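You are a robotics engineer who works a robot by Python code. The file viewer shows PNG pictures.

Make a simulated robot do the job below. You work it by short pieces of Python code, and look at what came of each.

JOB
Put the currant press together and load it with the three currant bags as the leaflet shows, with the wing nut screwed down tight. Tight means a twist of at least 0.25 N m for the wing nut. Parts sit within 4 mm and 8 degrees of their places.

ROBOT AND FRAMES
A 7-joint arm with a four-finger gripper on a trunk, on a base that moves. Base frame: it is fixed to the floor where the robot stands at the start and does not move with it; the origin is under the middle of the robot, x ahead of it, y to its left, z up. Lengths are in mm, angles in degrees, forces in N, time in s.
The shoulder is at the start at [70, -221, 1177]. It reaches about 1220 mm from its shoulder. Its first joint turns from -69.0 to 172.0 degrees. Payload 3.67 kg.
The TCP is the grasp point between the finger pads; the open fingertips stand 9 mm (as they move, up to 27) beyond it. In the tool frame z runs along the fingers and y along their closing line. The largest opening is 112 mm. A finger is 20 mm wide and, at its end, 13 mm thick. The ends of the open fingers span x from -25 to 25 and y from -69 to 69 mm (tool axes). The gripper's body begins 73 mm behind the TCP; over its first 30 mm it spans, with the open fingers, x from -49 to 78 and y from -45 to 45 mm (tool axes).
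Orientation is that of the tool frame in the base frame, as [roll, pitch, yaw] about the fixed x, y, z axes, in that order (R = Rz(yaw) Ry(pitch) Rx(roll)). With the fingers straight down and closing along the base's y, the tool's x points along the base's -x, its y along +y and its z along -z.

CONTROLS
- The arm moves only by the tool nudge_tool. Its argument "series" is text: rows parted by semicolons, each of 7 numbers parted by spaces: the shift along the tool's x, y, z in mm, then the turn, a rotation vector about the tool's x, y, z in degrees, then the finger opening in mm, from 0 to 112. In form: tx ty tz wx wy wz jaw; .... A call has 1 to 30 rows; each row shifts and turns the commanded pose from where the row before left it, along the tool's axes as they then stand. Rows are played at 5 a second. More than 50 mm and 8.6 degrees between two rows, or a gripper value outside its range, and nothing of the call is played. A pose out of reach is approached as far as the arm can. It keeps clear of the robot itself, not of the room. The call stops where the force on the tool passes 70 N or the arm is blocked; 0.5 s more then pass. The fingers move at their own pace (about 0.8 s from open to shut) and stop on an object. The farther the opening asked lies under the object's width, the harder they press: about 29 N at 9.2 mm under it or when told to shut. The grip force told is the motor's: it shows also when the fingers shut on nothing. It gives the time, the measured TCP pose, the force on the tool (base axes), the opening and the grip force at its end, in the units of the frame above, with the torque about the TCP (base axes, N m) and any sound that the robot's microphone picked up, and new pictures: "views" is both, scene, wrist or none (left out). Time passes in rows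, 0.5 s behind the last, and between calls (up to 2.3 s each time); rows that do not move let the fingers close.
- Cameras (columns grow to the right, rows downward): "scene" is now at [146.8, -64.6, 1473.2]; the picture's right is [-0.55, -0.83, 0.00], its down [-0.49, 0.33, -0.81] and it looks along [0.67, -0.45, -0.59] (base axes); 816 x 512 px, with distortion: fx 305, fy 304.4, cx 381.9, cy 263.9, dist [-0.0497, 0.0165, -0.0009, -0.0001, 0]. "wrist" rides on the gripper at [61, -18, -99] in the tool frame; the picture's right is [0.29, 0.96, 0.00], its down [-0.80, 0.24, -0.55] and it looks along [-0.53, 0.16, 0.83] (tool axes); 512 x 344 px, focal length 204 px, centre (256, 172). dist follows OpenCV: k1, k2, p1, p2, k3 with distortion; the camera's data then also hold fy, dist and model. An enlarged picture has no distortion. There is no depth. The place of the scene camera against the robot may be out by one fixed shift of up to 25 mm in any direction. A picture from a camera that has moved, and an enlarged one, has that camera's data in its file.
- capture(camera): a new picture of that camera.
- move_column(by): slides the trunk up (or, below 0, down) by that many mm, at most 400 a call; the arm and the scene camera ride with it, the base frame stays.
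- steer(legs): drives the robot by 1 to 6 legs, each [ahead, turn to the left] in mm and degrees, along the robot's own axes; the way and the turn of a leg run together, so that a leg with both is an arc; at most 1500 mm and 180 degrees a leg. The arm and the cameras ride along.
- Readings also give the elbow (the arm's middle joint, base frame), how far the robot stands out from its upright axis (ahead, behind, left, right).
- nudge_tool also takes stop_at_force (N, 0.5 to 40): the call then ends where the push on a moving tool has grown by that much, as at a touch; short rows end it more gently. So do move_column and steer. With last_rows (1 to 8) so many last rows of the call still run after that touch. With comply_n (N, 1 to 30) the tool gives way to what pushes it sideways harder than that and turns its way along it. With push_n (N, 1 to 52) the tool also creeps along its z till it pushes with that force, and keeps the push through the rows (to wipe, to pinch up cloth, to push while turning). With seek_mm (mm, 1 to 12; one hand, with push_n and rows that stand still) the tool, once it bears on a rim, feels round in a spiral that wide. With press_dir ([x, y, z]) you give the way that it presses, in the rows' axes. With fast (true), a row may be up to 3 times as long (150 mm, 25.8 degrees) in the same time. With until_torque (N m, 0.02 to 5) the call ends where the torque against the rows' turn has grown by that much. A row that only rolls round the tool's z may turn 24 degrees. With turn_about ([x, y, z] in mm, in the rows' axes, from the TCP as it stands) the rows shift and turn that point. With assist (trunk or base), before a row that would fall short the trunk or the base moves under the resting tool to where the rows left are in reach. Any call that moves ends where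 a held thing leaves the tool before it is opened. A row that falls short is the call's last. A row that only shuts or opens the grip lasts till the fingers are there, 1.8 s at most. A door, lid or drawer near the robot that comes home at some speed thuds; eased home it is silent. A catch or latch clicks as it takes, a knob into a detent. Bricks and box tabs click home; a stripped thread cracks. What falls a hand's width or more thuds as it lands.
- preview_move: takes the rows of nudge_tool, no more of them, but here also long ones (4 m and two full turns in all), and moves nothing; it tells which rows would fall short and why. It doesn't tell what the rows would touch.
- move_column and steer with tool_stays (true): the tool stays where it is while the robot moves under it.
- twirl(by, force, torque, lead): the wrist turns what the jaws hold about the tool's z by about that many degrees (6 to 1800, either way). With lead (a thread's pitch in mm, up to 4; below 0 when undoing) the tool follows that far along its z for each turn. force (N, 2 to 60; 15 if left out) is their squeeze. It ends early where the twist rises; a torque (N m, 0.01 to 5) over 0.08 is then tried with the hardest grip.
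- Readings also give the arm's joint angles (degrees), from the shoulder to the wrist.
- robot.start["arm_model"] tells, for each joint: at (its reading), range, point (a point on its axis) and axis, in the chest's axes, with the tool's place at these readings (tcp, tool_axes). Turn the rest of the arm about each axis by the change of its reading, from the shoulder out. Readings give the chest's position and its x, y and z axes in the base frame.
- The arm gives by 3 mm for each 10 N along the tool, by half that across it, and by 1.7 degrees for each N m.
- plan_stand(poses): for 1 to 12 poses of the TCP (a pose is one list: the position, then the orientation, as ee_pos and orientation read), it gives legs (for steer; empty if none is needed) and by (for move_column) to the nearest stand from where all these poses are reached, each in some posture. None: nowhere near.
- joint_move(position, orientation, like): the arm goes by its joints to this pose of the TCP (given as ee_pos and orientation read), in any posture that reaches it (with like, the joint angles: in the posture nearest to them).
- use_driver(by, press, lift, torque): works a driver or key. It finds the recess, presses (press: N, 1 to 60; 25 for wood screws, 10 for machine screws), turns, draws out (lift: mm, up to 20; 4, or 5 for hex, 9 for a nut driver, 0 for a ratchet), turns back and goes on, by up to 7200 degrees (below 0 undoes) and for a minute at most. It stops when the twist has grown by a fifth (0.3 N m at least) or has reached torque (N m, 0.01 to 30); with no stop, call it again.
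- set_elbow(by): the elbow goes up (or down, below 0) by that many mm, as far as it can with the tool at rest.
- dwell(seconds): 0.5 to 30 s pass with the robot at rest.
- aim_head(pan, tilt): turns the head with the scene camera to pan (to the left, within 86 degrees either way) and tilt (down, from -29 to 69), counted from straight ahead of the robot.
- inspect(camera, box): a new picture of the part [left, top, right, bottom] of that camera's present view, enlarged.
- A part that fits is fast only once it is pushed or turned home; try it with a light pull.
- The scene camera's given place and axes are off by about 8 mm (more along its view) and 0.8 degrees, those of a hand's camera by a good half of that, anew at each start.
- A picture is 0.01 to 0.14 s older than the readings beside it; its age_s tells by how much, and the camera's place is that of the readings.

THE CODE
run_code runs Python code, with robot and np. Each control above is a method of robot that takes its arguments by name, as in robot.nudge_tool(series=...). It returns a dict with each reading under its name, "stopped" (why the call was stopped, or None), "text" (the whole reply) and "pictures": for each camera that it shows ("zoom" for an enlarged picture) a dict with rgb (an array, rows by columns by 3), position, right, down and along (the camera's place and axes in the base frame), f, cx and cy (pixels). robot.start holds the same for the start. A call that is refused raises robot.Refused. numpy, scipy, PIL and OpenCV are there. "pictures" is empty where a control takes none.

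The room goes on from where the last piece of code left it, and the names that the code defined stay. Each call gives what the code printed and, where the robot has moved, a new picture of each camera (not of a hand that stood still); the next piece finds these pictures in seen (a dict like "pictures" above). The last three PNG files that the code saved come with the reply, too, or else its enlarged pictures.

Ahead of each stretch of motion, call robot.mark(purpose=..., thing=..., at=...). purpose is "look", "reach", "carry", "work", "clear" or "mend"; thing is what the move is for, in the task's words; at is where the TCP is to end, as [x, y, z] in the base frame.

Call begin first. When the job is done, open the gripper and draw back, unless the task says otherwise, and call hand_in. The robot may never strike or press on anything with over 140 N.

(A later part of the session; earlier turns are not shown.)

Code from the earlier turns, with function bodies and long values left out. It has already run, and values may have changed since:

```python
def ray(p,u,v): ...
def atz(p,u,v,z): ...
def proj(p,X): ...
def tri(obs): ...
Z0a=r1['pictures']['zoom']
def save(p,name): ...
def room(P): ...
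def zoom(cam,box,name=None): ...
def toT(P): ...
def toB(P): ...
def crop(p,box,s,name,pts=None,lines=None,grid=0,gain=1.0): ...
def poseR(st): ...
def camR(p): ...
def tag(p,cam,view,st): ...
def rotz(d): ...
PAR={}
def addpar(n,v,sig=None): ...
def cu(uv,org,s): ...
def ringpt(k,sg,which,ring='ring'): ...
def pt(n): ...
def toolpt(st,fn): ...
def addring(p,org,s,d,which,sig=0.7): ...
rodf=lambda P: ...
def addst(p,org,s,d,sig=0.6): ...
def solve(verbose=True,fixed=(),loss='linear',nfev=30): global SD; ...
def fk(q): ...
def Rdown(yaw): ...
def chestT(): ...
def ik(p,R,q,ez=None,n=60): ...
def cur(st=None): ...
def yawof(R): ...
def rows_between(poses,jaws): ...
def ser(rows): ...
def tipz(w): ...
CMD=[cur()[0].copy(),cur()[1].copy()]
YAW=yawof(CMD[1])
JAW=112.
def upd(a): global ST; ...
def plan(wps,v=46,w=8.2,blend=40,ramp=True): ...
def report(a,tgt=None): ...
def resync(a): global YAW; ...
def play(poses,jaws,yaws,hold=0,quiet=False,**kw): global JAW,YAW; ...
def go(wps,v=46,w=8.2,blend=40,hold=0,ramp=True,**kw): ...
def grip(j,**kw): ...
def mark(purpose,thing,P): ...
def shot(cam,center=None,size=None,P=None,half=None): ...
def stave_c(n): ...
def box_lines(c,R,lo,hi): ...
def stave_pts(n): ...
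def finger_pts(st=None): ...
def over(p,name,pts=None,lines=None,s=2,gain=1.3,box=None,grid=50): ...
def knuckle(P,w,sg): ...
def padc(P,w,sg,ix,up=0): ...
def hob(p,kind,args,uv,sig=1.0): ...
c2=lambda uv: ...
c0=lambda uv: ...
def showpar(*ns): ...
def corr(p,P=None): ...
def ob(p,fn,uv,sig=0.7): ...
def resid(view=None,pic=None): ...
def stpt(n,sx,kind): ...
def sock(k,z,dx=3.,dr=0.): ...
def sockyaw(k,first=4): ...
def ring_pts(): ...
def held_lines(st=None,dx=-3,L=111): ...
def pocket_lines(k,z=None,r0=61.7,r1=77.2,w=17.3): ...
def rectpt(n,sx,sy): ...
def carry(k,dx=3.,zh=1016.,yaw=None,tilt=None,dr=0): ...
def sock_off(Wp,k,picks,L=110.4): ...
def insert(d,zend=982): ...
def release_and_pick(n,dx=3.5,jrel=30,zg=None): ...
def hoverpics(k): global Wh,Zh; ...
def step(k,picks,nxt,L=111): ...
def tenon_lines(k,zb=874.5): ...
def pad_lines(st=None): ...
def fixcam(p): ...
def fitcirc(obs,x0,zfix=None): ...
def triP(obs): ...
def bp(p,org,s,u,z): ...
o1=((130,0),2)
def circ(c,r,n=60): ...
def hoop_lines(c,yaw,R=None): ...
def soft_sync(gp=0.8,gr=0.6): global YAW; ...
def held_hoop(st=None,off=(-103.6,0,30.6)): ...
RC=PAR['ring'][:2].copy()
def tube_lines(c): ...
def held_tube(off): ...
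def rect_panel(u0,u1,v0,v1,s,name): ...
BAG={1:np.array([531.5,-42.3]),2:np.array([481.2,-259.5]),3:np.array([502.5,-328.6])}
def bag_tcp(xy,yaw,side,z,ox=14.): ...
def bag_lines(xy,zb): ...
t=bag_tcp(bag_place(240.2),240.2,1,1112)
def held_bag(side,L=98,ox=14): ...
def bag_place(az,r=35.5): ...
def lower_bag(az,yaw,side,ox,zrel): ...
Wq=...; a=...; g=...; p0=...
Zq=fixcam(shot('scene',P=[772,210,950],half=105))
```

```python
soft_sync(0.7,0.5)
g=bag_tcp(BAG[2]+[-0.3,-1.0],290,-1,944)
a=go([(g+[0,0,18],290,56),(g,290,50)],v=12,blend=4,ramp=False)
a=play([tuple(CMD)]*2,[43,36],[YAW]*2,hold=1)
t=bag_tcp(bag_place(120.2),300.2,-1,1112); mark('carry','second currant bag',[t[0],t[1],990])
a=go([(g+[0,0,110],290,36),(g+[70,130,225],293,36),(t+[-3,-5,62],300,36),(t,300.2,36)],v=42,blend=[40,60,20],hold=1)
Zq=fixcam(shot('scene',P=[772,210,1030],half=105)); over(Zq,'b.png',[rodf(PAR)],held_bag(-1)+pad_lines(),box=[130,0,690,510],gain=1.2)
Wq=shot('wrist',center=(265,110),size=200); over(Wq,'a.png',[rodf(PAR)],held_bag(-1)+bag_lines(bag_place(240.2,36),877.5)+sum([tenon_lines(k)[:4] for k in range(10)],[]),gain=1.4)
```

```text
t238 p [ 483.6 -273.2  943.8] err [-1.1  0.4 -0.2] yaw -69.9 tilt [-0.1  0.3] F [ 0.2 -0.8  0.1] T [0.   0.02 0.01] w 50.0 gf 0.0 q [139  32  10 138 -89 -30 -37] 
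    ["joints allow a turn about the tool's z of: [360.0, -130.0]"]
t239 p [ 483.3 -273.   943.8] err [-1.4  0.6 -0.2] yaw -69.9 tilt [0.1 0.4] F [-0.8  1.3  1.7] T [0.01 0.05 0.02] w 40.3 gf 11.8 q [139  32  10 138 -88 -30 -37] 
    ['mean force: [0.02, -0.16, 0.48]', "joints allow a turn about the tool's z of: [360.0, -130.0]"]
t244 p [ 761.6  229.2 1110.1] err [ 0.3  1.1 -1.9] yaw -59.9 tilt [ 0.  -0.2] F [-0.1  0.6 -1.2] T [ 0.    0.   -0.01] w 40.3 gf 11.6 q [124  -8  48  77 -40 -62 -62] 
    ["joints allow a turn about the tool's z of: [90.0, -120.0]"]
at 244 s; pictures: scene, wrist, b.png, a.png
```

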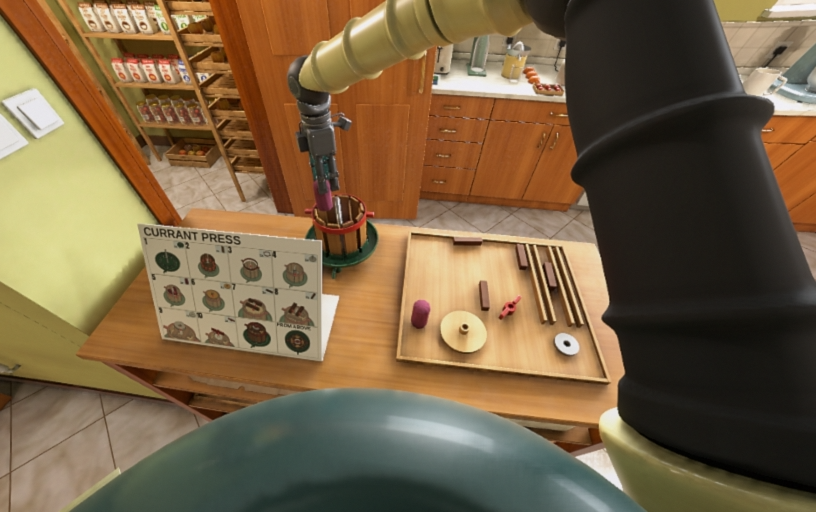

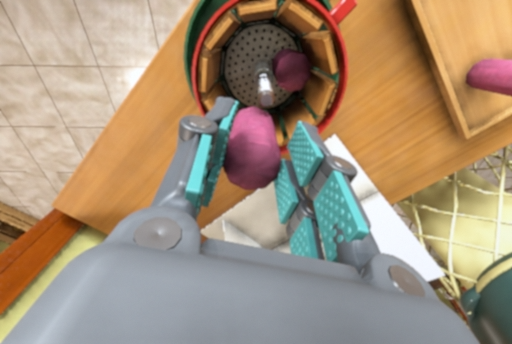

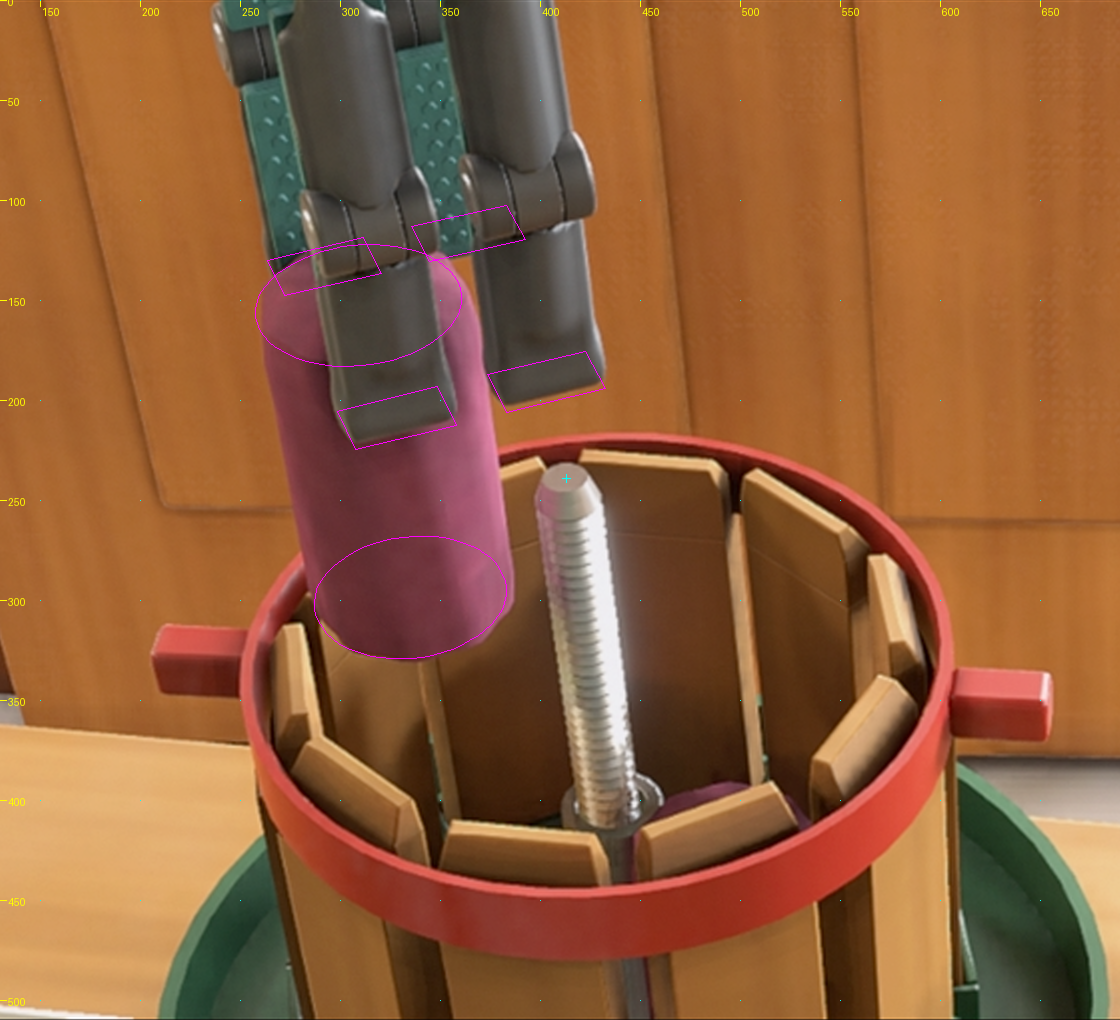

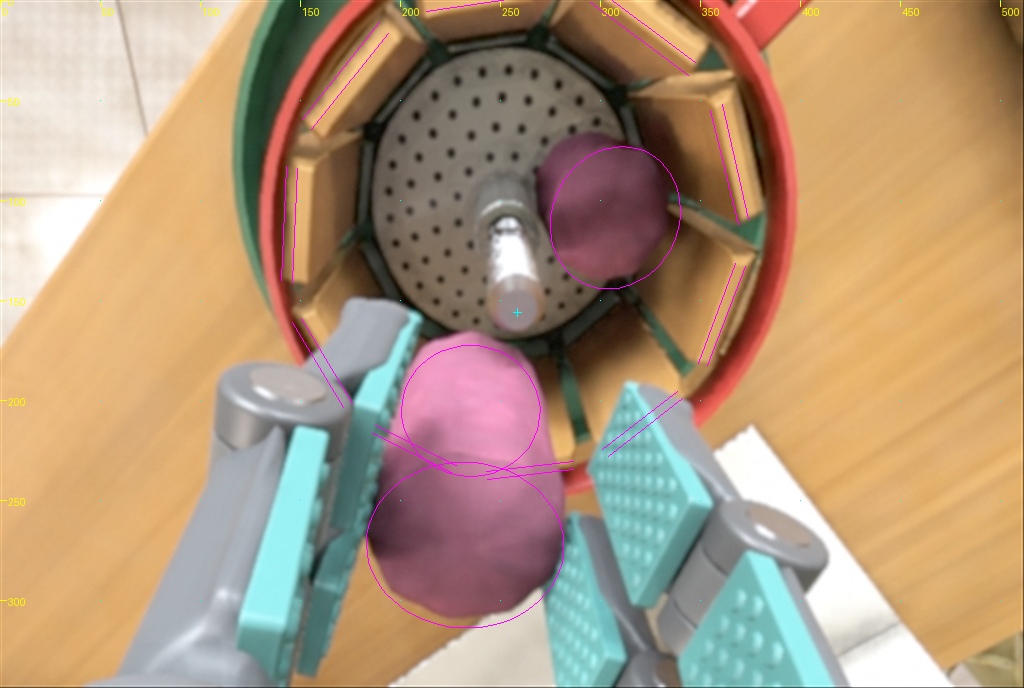

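```python
a=lower_bag(120.2,300.2,-1,13.2,990)
if not a['stopped'] or cur()[0][2]<995:
    p0=CMD[0].copy(); mark('clear','second currant bag',[p0[0],p0[1],1090])
    a=play([(p0,CMD[1])]*2,[41,45],[YAW]*2,hold=1)
    g=bag_tcp(BAG[1],340,1,944); mark('reach','third currant bag',g)
    a=go([([p0[0],p0[1],1070],YAW,45),([p0[0]-10,p0[1]-20,1110],YAW+3,50),([g[0]+15,g[1]+15,1060],338,62),([g[0],g[1],1010],340,62),([g[0],g[1],975],340,62)],blend=[15,30,30,10])
    Wq=shot('wrist',center=(265,130),size=220); over(Wq,'a.png',None,bag_lines(BAG[1],846)+pad_lines(),gain=1.2)
Zq=fixcam(shot('scene',P=[772,210,950],half=105)); over(Zq,'b.png',[rodf(PAR)],bag_lines(bag_place(120.2,36),877.5),box=[130,0,690,510],gain=1.4)
```

```text
t245 p [ 760.6  227.9 1005.8] err [-0.3 -1.   0.8] yaw -60.0 tilt [-0.2  0.3] F [-0.6 -0.7 -1.1] T [-0.03 -0.03 -0.02] w 40.3 gf 12.2 q [117 -10  45  77 -44 -56 -60] 
    ["joints allow a turn about the tool's z of: [90.0, -120.0]"]
t246 p [761.8 230.5 989.9] err [ 0.9  1.7 -0.1] yaw -59.9 tilt [-0.1  0.4] F [-0.1  0.7 -1.3] T [-0.    0.01  0.02] w 40.3 gf 11.7 q [116 -11  44  77 -44 -55 -60] 
    ["joints allow a turn about the tool's z of: [90.0, -120.0]"]
t248 p [760.1 229.2 989.5] err [-0.8  0.4 -0.5] yaw -59.6 tilt [-0.1  0. ] F [-0.3 -0.  -0.2] T [ 0.01  0.01 -0.03] w 44.6 gf 0.0 q [116 -10  44  77 -44 -55 -60] 
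    ['mean force: [-0.06, 0.07, -0.33]', "joints allow a turn about the tool's z of: [90.0, -120.0]"]
t251 p [518.5 -37.1 974.3] err [ 1.   0.4 -0.7] yaw -19.7 tilt [-0.   0.2] F [-0.1 -0.3  0.3] T [-0.01 -0.02 -0.02] w 62.2 gf 0.0 q [131  13  36 130 -74 -36 -73] 
    ["joints allow a turn about the tool's z of: [200.0, -100.0]"]
at 251 s; pictures: scene, wrist, a.png, b.png
```

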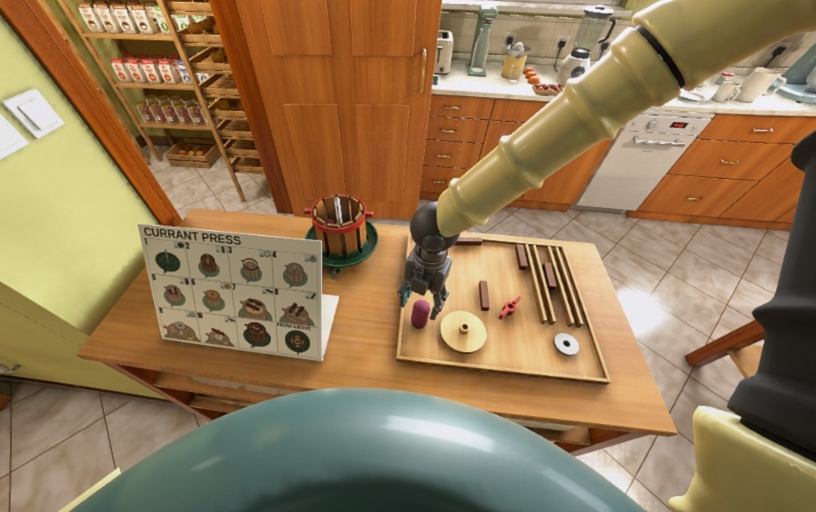

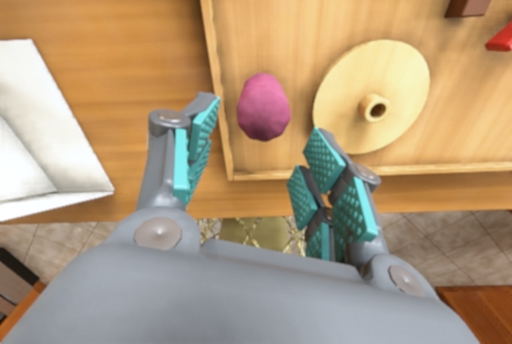

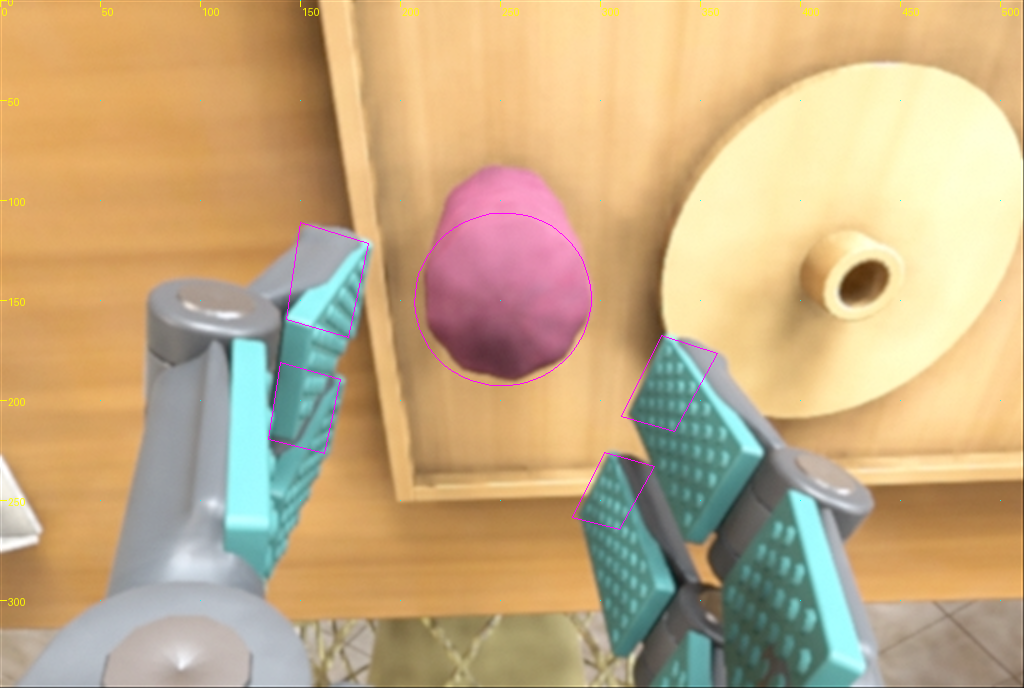

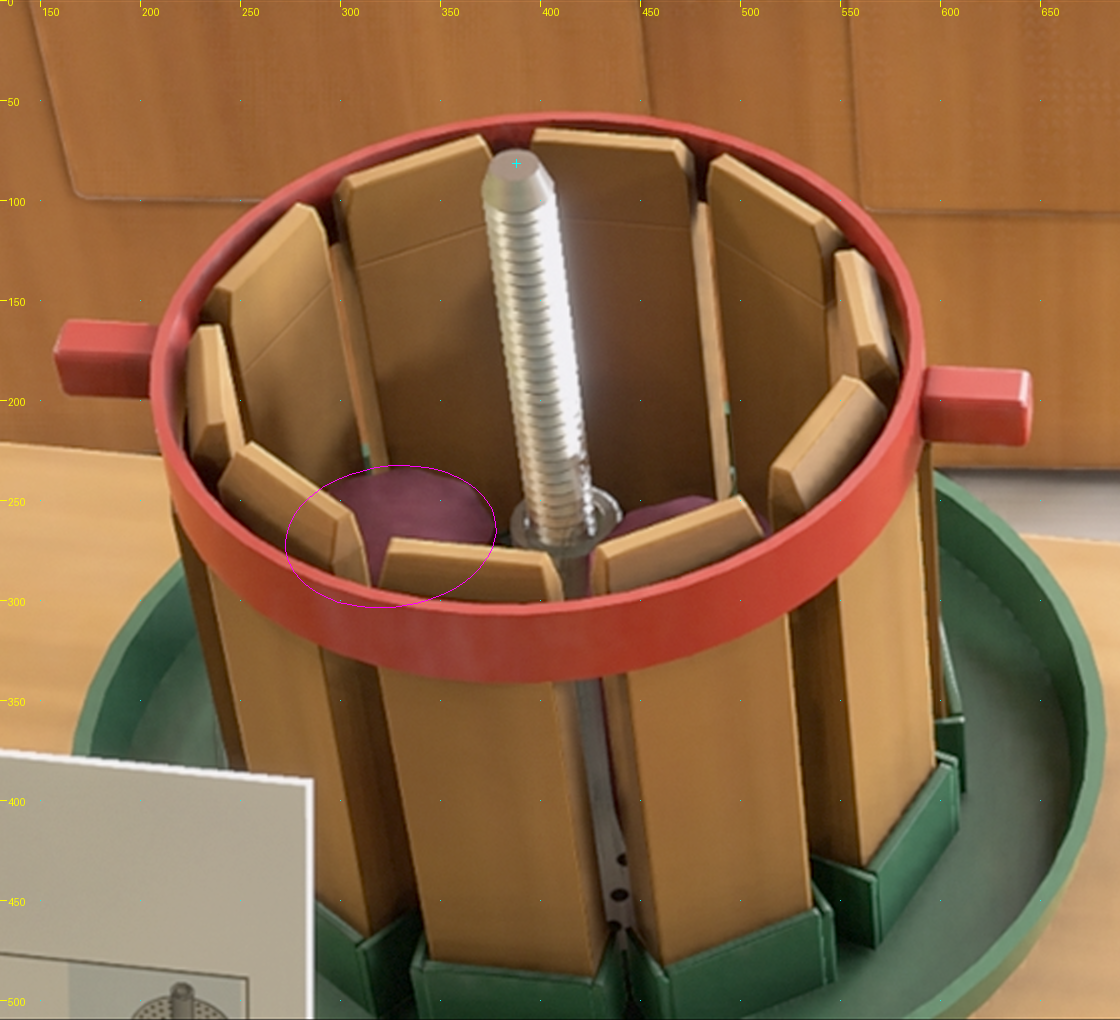

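```python
soft_sync(0.7,0.5)
g=bag_tcp(BAG[1]+[0.8,-0.8],340,1,944)
a=go([(g+[0,0,18],340,56),(g,340,50)],v=12,blend=4,ramp=False)
a=play([tuple(CMD)]*2,[43,36],[YAW]*2,hold=1)
t=bag_tcp(bag_place(0.2),360.2,1,1112); mark('carry','third currant bag',[t[0],t[1],990])
a=go([(g+[0,0,110],340,36),(g+[110,70,220],346,36),(t+[0,-5,60],360,36),(t,360.2,36)],v=42,blend=[40,60,20],hold=1)
Zq=fixcam(shot('scene',P=[772,210,1030],half=105)); over(Zq,'b.png',[rodf(PAR)],held_bag(1)+pad_lines(),box=[130,0,690,510],gain=1.2)
Wq=shot('wrist',center=(265,110),size=200); over(Wq,'a.png',[rodf(PAR)],held_bag(1)+sum([tenon_lines(k)[:4] for k in range(10)],[]),gain=1.4)
```

```text
t252 p [517.6 -36.8 942.8] err [-0.7  1.6 -1.2] yaw -20.3 tilt [-0.  -0.1] F [ 0.1 -0.9  0.3] T [0.01 0.   0.01] w 50.2 gf 0.1 q [129  10  34 129 -78 -32 -68] 
    ["joints allow a turn about the tool's z of: [210.0, -100.0]"]
t253 p [518.6 -37.4 942.5] err [ 0.3  0.9 -1.5] yaw -20.3 tilt [-0.  -0.1] F [ 0.1 -0.8  0.8] T [-0.03  0.02  0.03] w 42.2 gf 16.5 q [129  10  34 129 -78 -32 -69] 
    ['mean force: [0.13, 0.22, 0.51]', "joints allow a turn about the tool's z of: [210.0, -100.0]"]
t257 p [ 794.4  210.2 1114. ] err [0.8 0.6 2. ] yaw 0.1 tilt [-0.1  0.1] F [ 0.1  0.  -2.1] T [-0.01 -0.01 -0.03] w 42.2 gf 16.8 q [ 117   -4   56   73  -51  -69 -121] 
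    ["joints allow a turn about the tool's z of: [160.0, -60.0]"]
at 257 s; pictures: scene, wrist, b.png, a.png
```

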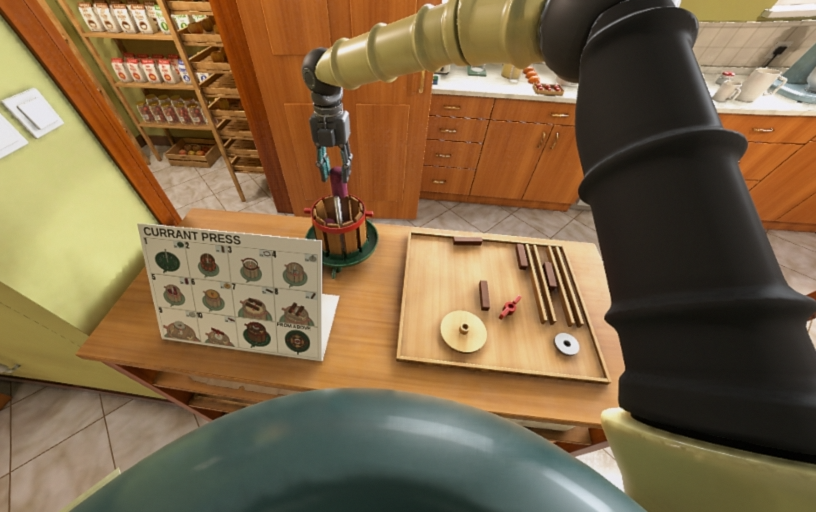

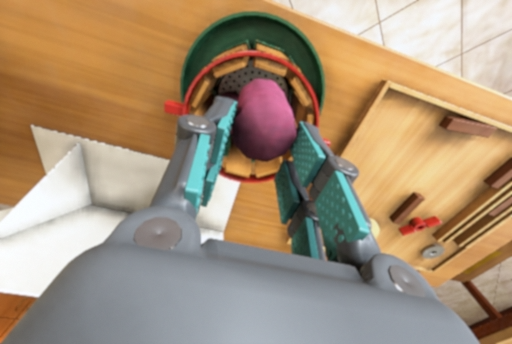

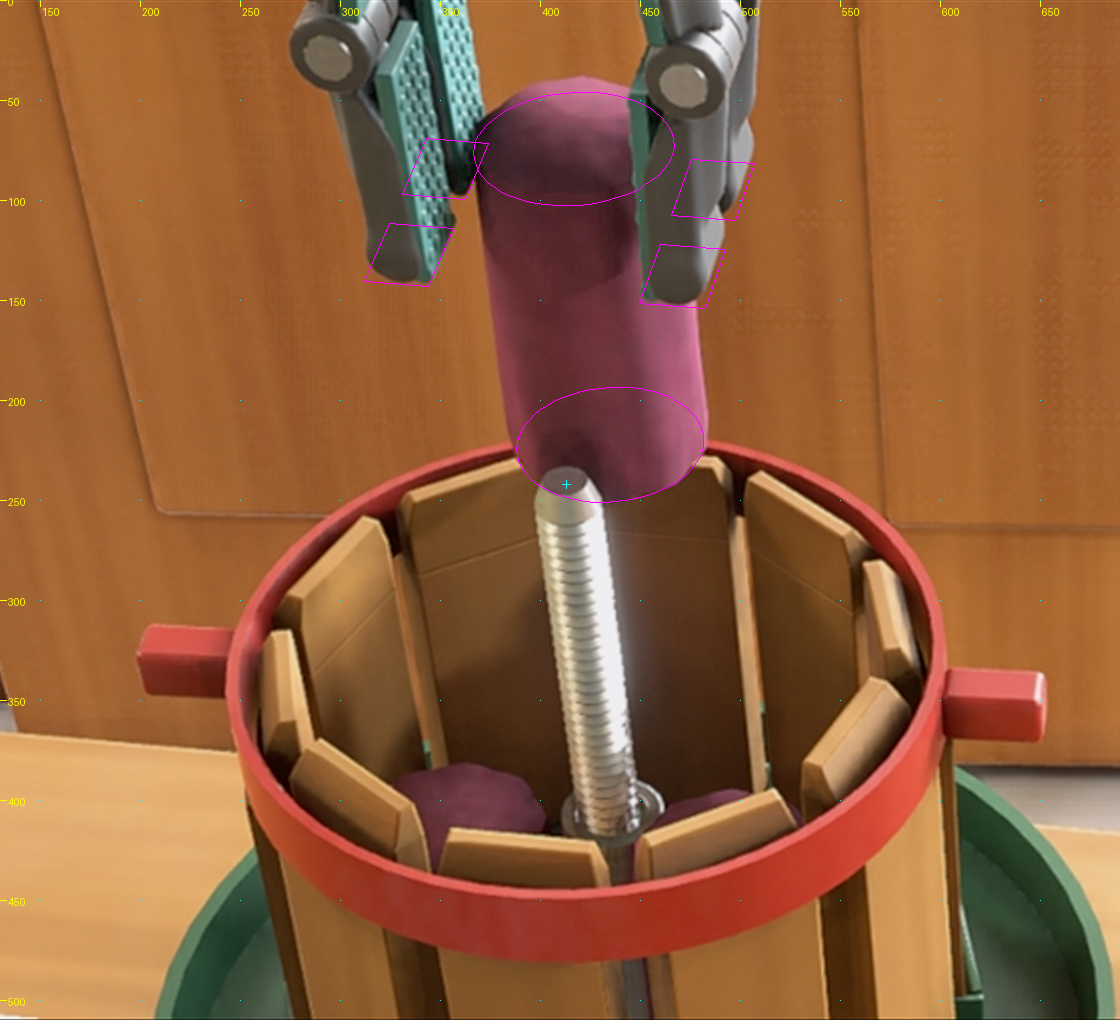

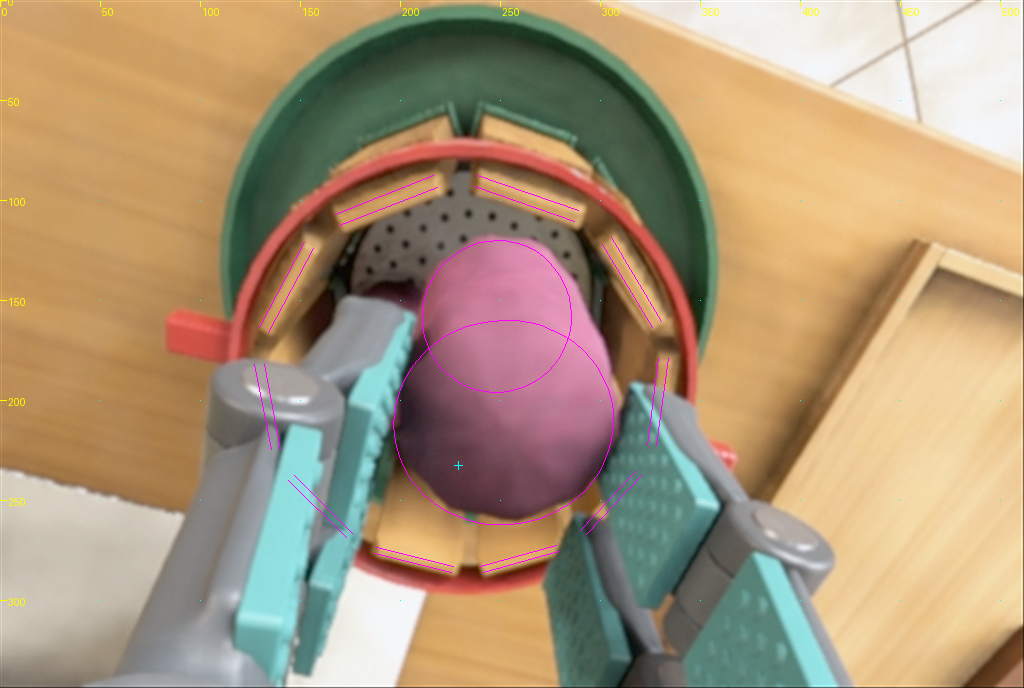

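```python
Zb1=fixcam(shot('scene',P=[770,-375,860],half=85)); Zb2=fixcam(shot('scene',P=[835,-185,860],size=85)); Zb3=fixcam(shot('scene',P=[635,-215,860],size=85))
a=lower_bag(0.2,360.2,1,14.6,990)
if not a['stopped'] or cur()[0][2]<995:
    p0=CMD[0].copy(); mark('clear','third currant bag',[p0[0],p0[1],1090])
    a=play([(p0,CMD[1])]*2,[42,46.5],[YAW]*2,hold=1)
    g=np.array([517,-155,888.]); mark('reach','pressing plate',g)
    a=go([([p0[0],p0[1],1070],YAW,46),([p0[0]-10,p0[1]-20,1110],YAW-3,46),([g[0]+15,g[1]+15,1000],322,44),([g[0],g[1],955],320,44),([g[0],g[1],918],320,44)],blend=[15,30,30,10])
    def plate_lines(c): return [circ([c[0],c[1],c[2]+30.4],12),circ([c[0],c[1],c[2]+30.4],7.9),circ([c[0],c[1],c[2]+11.5],57)]
    Wq=shot('wrist',center=(265,130),size=220); over(Wq,'a.png',None,plate_lines([517,-155,846])+pad_lines(),gain=1.0)
Zq=fixcam(shot('scene',P=[772,210,950],half=105)); over(Zq,'b.png',[rodf(PAR)],sum([bag_lines(bag_place(az,36),877.5) for az in(0.2,120.2,240.2)],[])+hoop_lines([RC[0],RC[1],976.5],90.3)[:2],box=[130,0,690,510],gain=1.4)
over(Zb1,'c.png',box=[130,0,690,510],gain=1.4)
```

```text
t258 p [ 790.8  208.7 1002.7] err [-2.2 -0.9 -2.3] yaw 0.1 tilt [ 0.  -0.2] F [-0.1 -0.3 -0.3] T [0.   0.   0.01] w 42.2 gf 16.3 q [ 111   -5   53   74  -55  -62 -118] 
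    ["joints allow a turn about the tool's z of: [160.0, -60.0]"]
t259 p [792.5 209.7 991.1] err [-0.5  0.1  1.1] yaw 0.1 tilt [-0.1 -0.1] F [ 0.   0.  -0.8] T [0.01 0.05 0.02] w 42.2 gf 16.2 q [ 110   -5   52   74  -56  -61 -118] 
    ["joints allow a turn about the tool's z of: [170.0, -60.0]"]
t260 p [792.4 209.2 989.4] err [-0.6 -0.4 -0.6] yaw 0.1 tilt [ 0.  -0.1] F [-1.9 -0.1  0.4] T [0.01 0.01 0.  ] w 46.4 gf 0.0 q [ 110   -5   52   74  -56  -61 -118] 
    ['mean force: [0.07, -0.25, 0.01]', "joints allow a turn about the tool's z of: [170.0, -60.0]"]
t264 p [ 519.9 -154.6  918.3] err [2.9 0.4 0.3] yaw -40.0 tilt [ 0.2 -0.1] F [-0.8 -0.7 -0.5] T [-0.02  0.01  0.02] w 43.6 gf 0.1 q [132  15  19 132 -85 -24 -54] 
    ["joints allow a turn about the tool's z of: [360.0, -110.0]"]
at 264 s; pictures: scene, wrist, a.png, b.png, c.png
```

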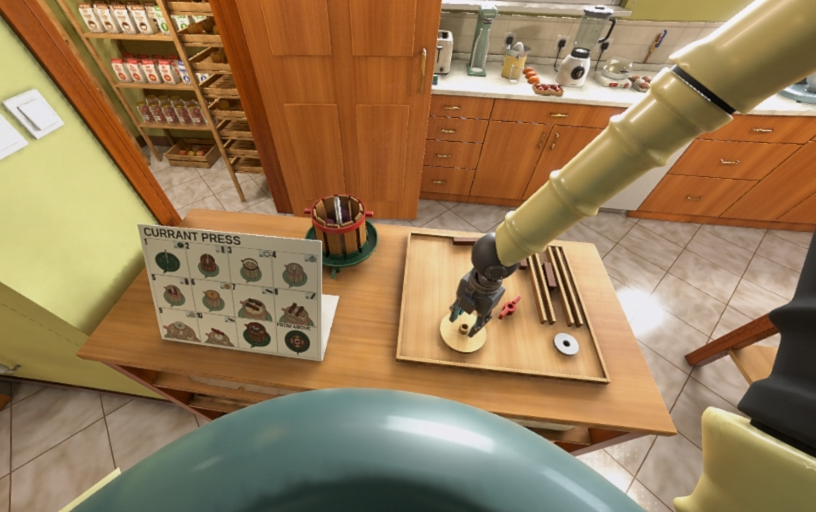

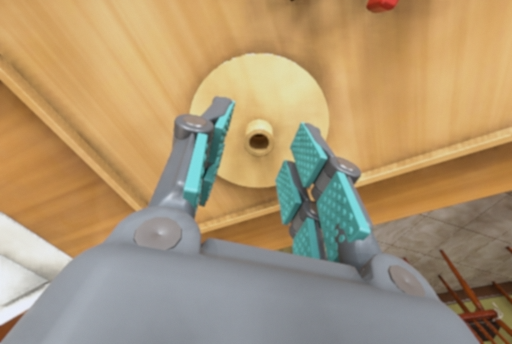

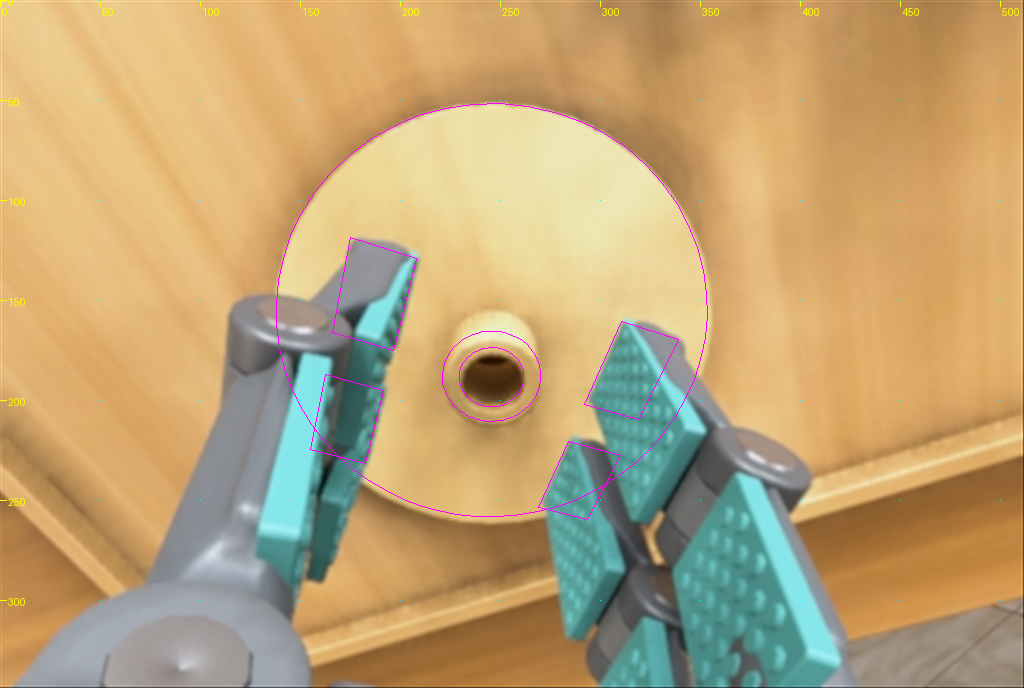

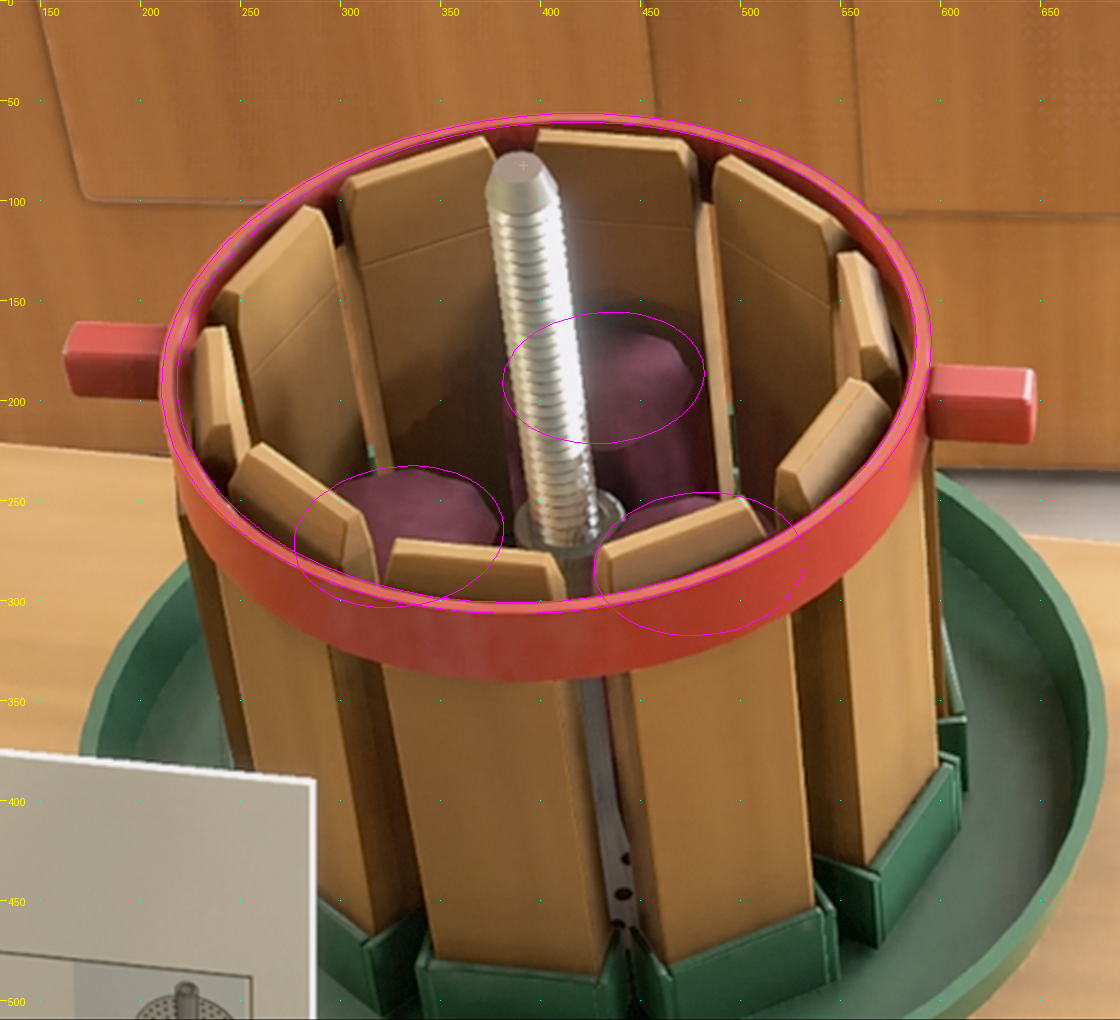

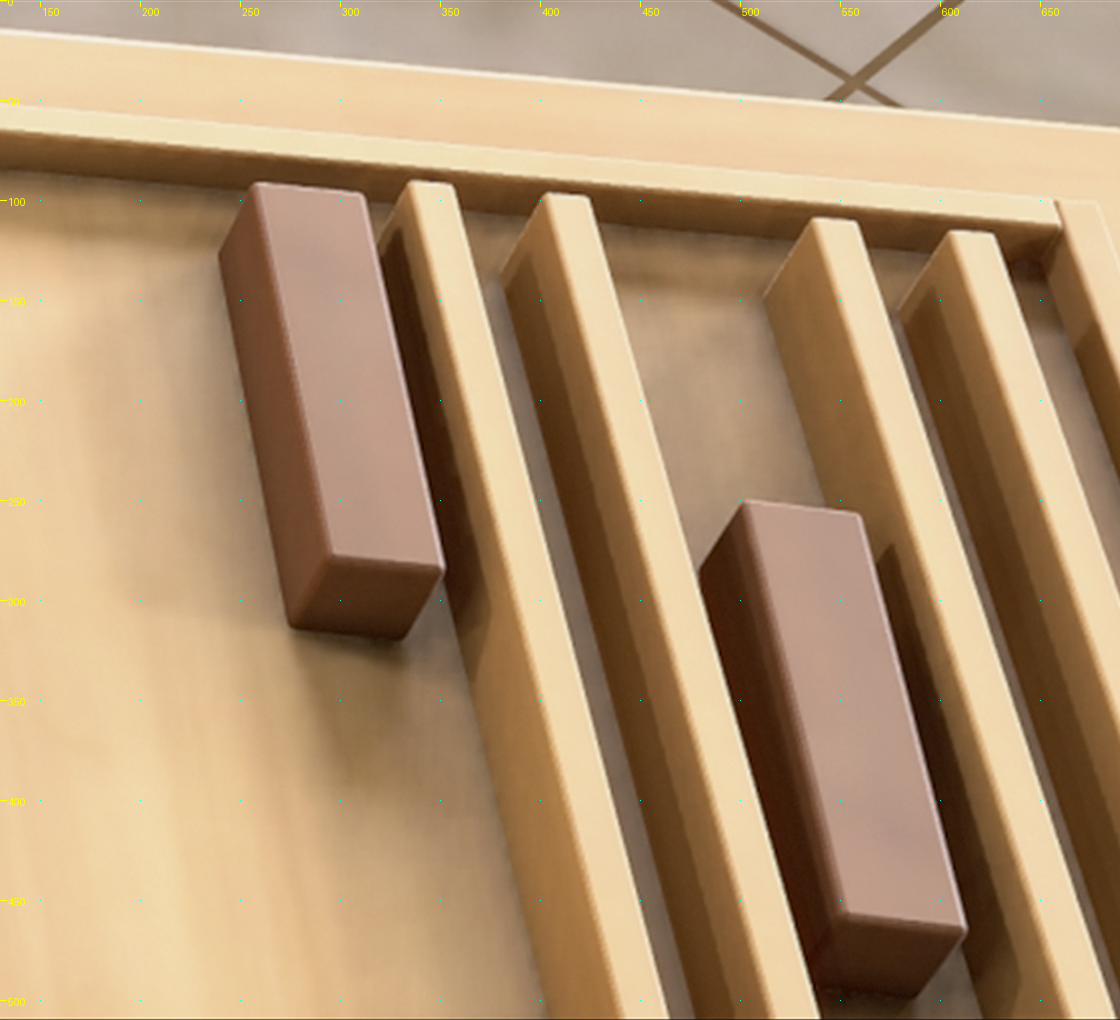

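```python
Zq=fixcam(shot('scene',P=[790,210,950],size=85)); over(Zq,'b.png',[rodf(PAR)],sum([bag_lines(bag_place(az,36),877.5) for az in(0.2,120.2,240.2)],[])+[circ([*bag_place(0.2,33),957],21.3)],box=[300,130,540,380],gain=2.2,s=4)
over(Zb2,'a.png',box=[230,150,600,350],gain=1.3,s=3); over(Zb3,'c.png',box=[280,110,540,400],gain=1.3,s=3)
o0=((330,160),3); o4=((60,70),3)
print('b2 far top corners',triP([(Zb1,*o1,(255,182)),(Z0a,*o4,(718,957))]),triP([(Zb1,*o1,(363,194)),(Z0a,*o4,(639,963))]))
print('b2 near top corners',triP([(Zb1,*o1,(331,556)),(Z0a,*o4,(743,714))]),triP([(Zb1,*o1,(443,568)),(Z0a,*o4,(671,719))]))
print('b3 far top corners',triP([(Zb1,*o1,(747,500)),(Z0a,*o4,(441,802))]),triP([(Zb1,*o1,(860,513)),(Z0a,*o4,(367,809))]))
print('rail A left far top',triP([(Zb1,*o1,(410,181)),(Z0a,*o4,(604,969))]),triP([(Zb1,*o1,(453,184)),(Z0a,*o4,(571,971))]))
print('rail A right far top',triP([(Zb1,*o1,(547,193)),(Z0a,*o4,(501,982))]),triP([(Zb1,*o1,(588,196)),(Z0a,*o4,(468,985))]))
print('rail B left far top',triP([(Zb1,*o1,(813,218)),(Z0a,*o4,(297,1004))]),triP([(Zb1,*o1,(857,221)),(Z0a,*o4,(264,1007))]))
print('rail B right far top',triP([(Zb1,*o1,(950,230)),(Z0a,*o4,(192,1016))]))
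print('b3 near', bp(Zb1,*o1,(843,912),865.5),bp(Zb1,*o1,(966,929),865.5), 'b2 bottom', bp(Zb1,*o1,(289,628),846),bp(Zb1,*o1,(404,641),846))
```

```text
b2 far top corners (array([ 839.32, -334.93,  865.3 ]), [0.2, 0.2]) (array([ 838.55, -353.52,  865.53]), [0.3, 0.3])
b2 near top corners (array([ 750.93, -333.78,  865.08]), [0.3, 0.3]) (array([ 750.39, -352.  ,  865.42]), [0.3, 0.3])
b3 far top corners (array([ 773.13, -406.82,  865.17]), [0.1, 0.1]) (array([ 772.63, -425.12,  865.11]), [0.3, 0.3])
rail A left far top (array([ 841.05, -361.31,  867.37]), [0.4, 0.4]) (array([ 840.94, -368.77,  867.75]), [0.3, 0.3])
rail A right far top (array([ 841.35, -385.17,  867.22]), [0.6, 0.6]) (array([ 841.43, -392.48,  867.4 ]), [0.3, 0.3])
rail B left far top (array([ 841.27, -431.45,  867.27]), [0.3, 0.3]) (array([ 841.27, -438.89,  867.52]), [0.4, 0.4])
rail B right far top (array([ 841.41, -455.07,  867.31]), [0.3, 0.3])
b3 near [ 684.82 -403.01  865.5 ] [ 683.93 -421.82  865.5 ] b2 bottom [ 750.67 -333.64  846.  ] [ 750.32 -352.83  846.  ]
at 264 s; pictures: b.png, a.png, c.png
```

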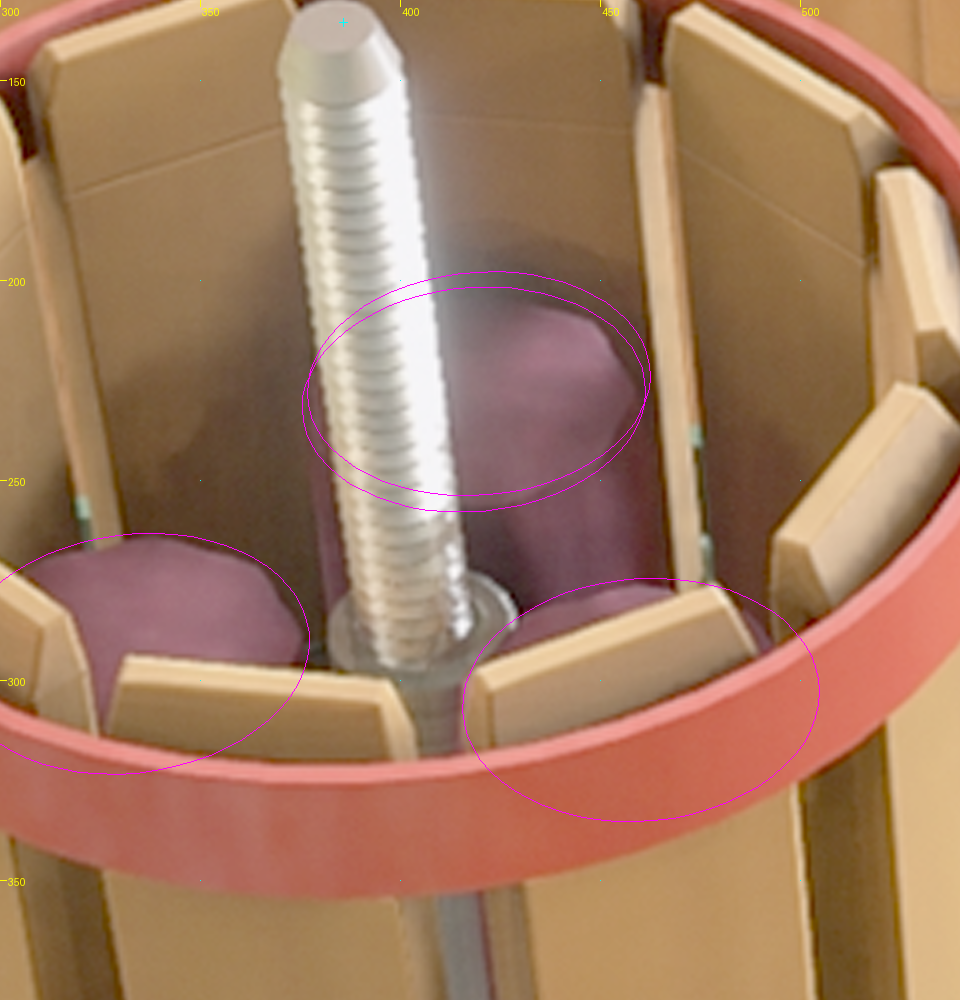

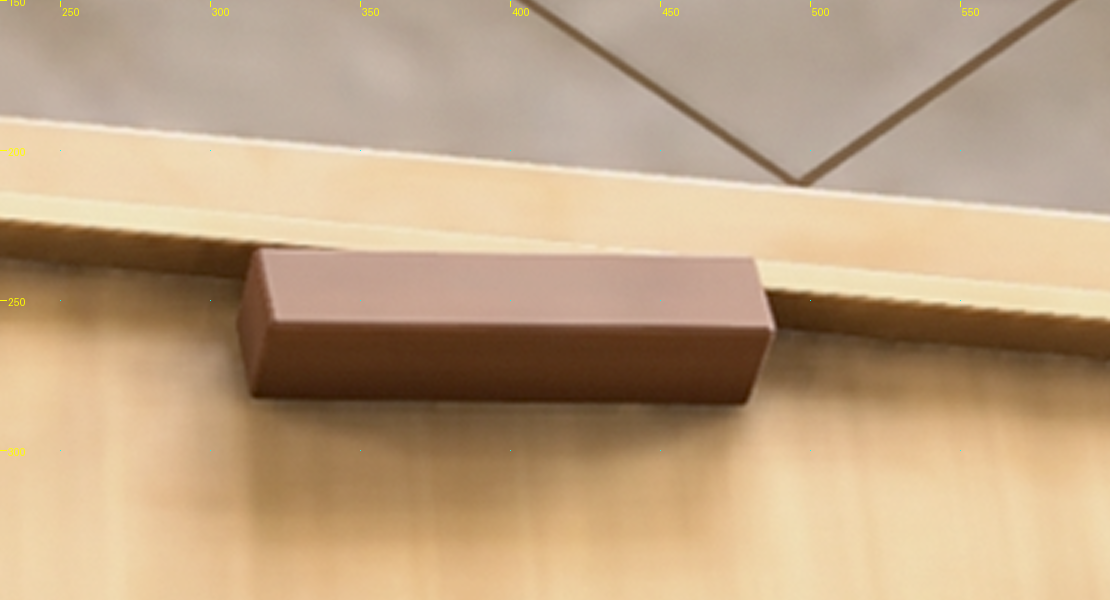

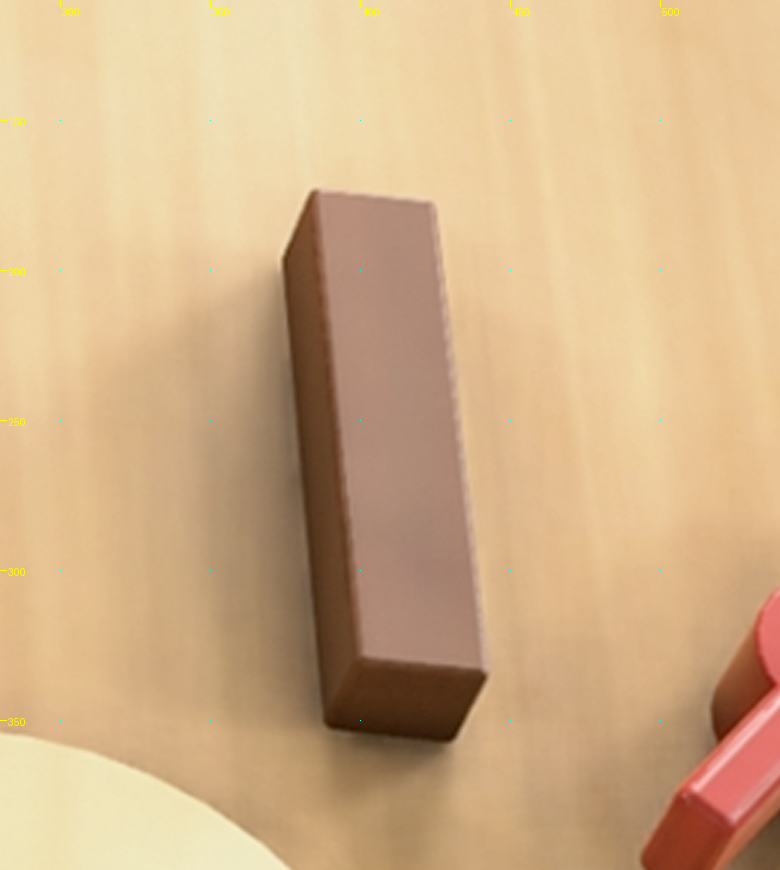

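```python
soft_sync(0.85,0.5)
g=np.array([516.6,-155.2,888.5])
a=go([(g+[0,0,18],320,40),(g,320,36)],v=10,blend=4,ramp=False)
a=grip(0); Lp=cur()[0][2]-846
mark('carry','pressing plate',[RC[0],RC[1],1006])
t=np.array([RC[0],RC[1],1040+Lp+9])
a=go([(g+[0,0,110],320,0),(g+[120,130,225],330,0),(t+[-3,-4,28],340,0),(t,340,0)],v=42,blend=[40,60,16],hold=1)
def held(fn,off):
    p,R=cur(); return [L@(R@np.diag([1,-1,-1])).T+p+R@np.array(off) for L in fn([0,0,0])]
Zq=fixcam(shot('scene',P=[772,210,1040],half=95)); over(Zq,'b.png',[rodf(PAR)],held(plate_lines,[0,0,Lp])+pad_lines(),box=[130,0,690,510],gain=1.1)
Wq=shot('wrist',center=(265,120),size=240); over(Wq,'a.png',[rodf(PAR)],held(plate_lines,[0,0,Lp])+hoop_lines([RC[0],RC[1],976.5],90.3)[:2],gain=1.0)
```

```text
t265 p [ 515.5 -157.   888. ] err [-1.1 -1.8 -0.5] yaw -40.0 tilt [0.2 0.1] F [0.1 0.2 0. ] T [-0.02  0.    0.  ] w 36.0 gf 0.2 q [128  13  18 131 -92 -22 -48] 
    ["joints allow a turn about the tool's z of: [220.0, -200.0]"]
t266 p [ 516.3 -156.2  889.7] err [-0.3 -1.   1.2] yaw -40.1 tilt [0.3 0. ] F [0.5 0.1 0.3] T [0.05 0.04 0.02] w 20.2 gf 29.2 q [129  13  18 131 -92 -22 -48] 
    ['mean force: [0.19, 0.23, 0.45]', "joints allow a turn about the tool's z of: [220.0, -200.0]"]
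t270 p [ 769.9  211.5 1091.4] err [-2.2  2.  -1.3] yaw -19.8 tilt [-0.2 -0.2] F [ 0.9  0.9 -1. ] T [-0.06 -0.02  0.  ] w 20.2 gf 29.4 q [ 120   -5   52   77  -47  -64 -100] 
    ["joints allow a turn about the tool's z of: [120.0, -80.0]"]
at 270 s; pictures: scene, wrist, b.png, a.png
```

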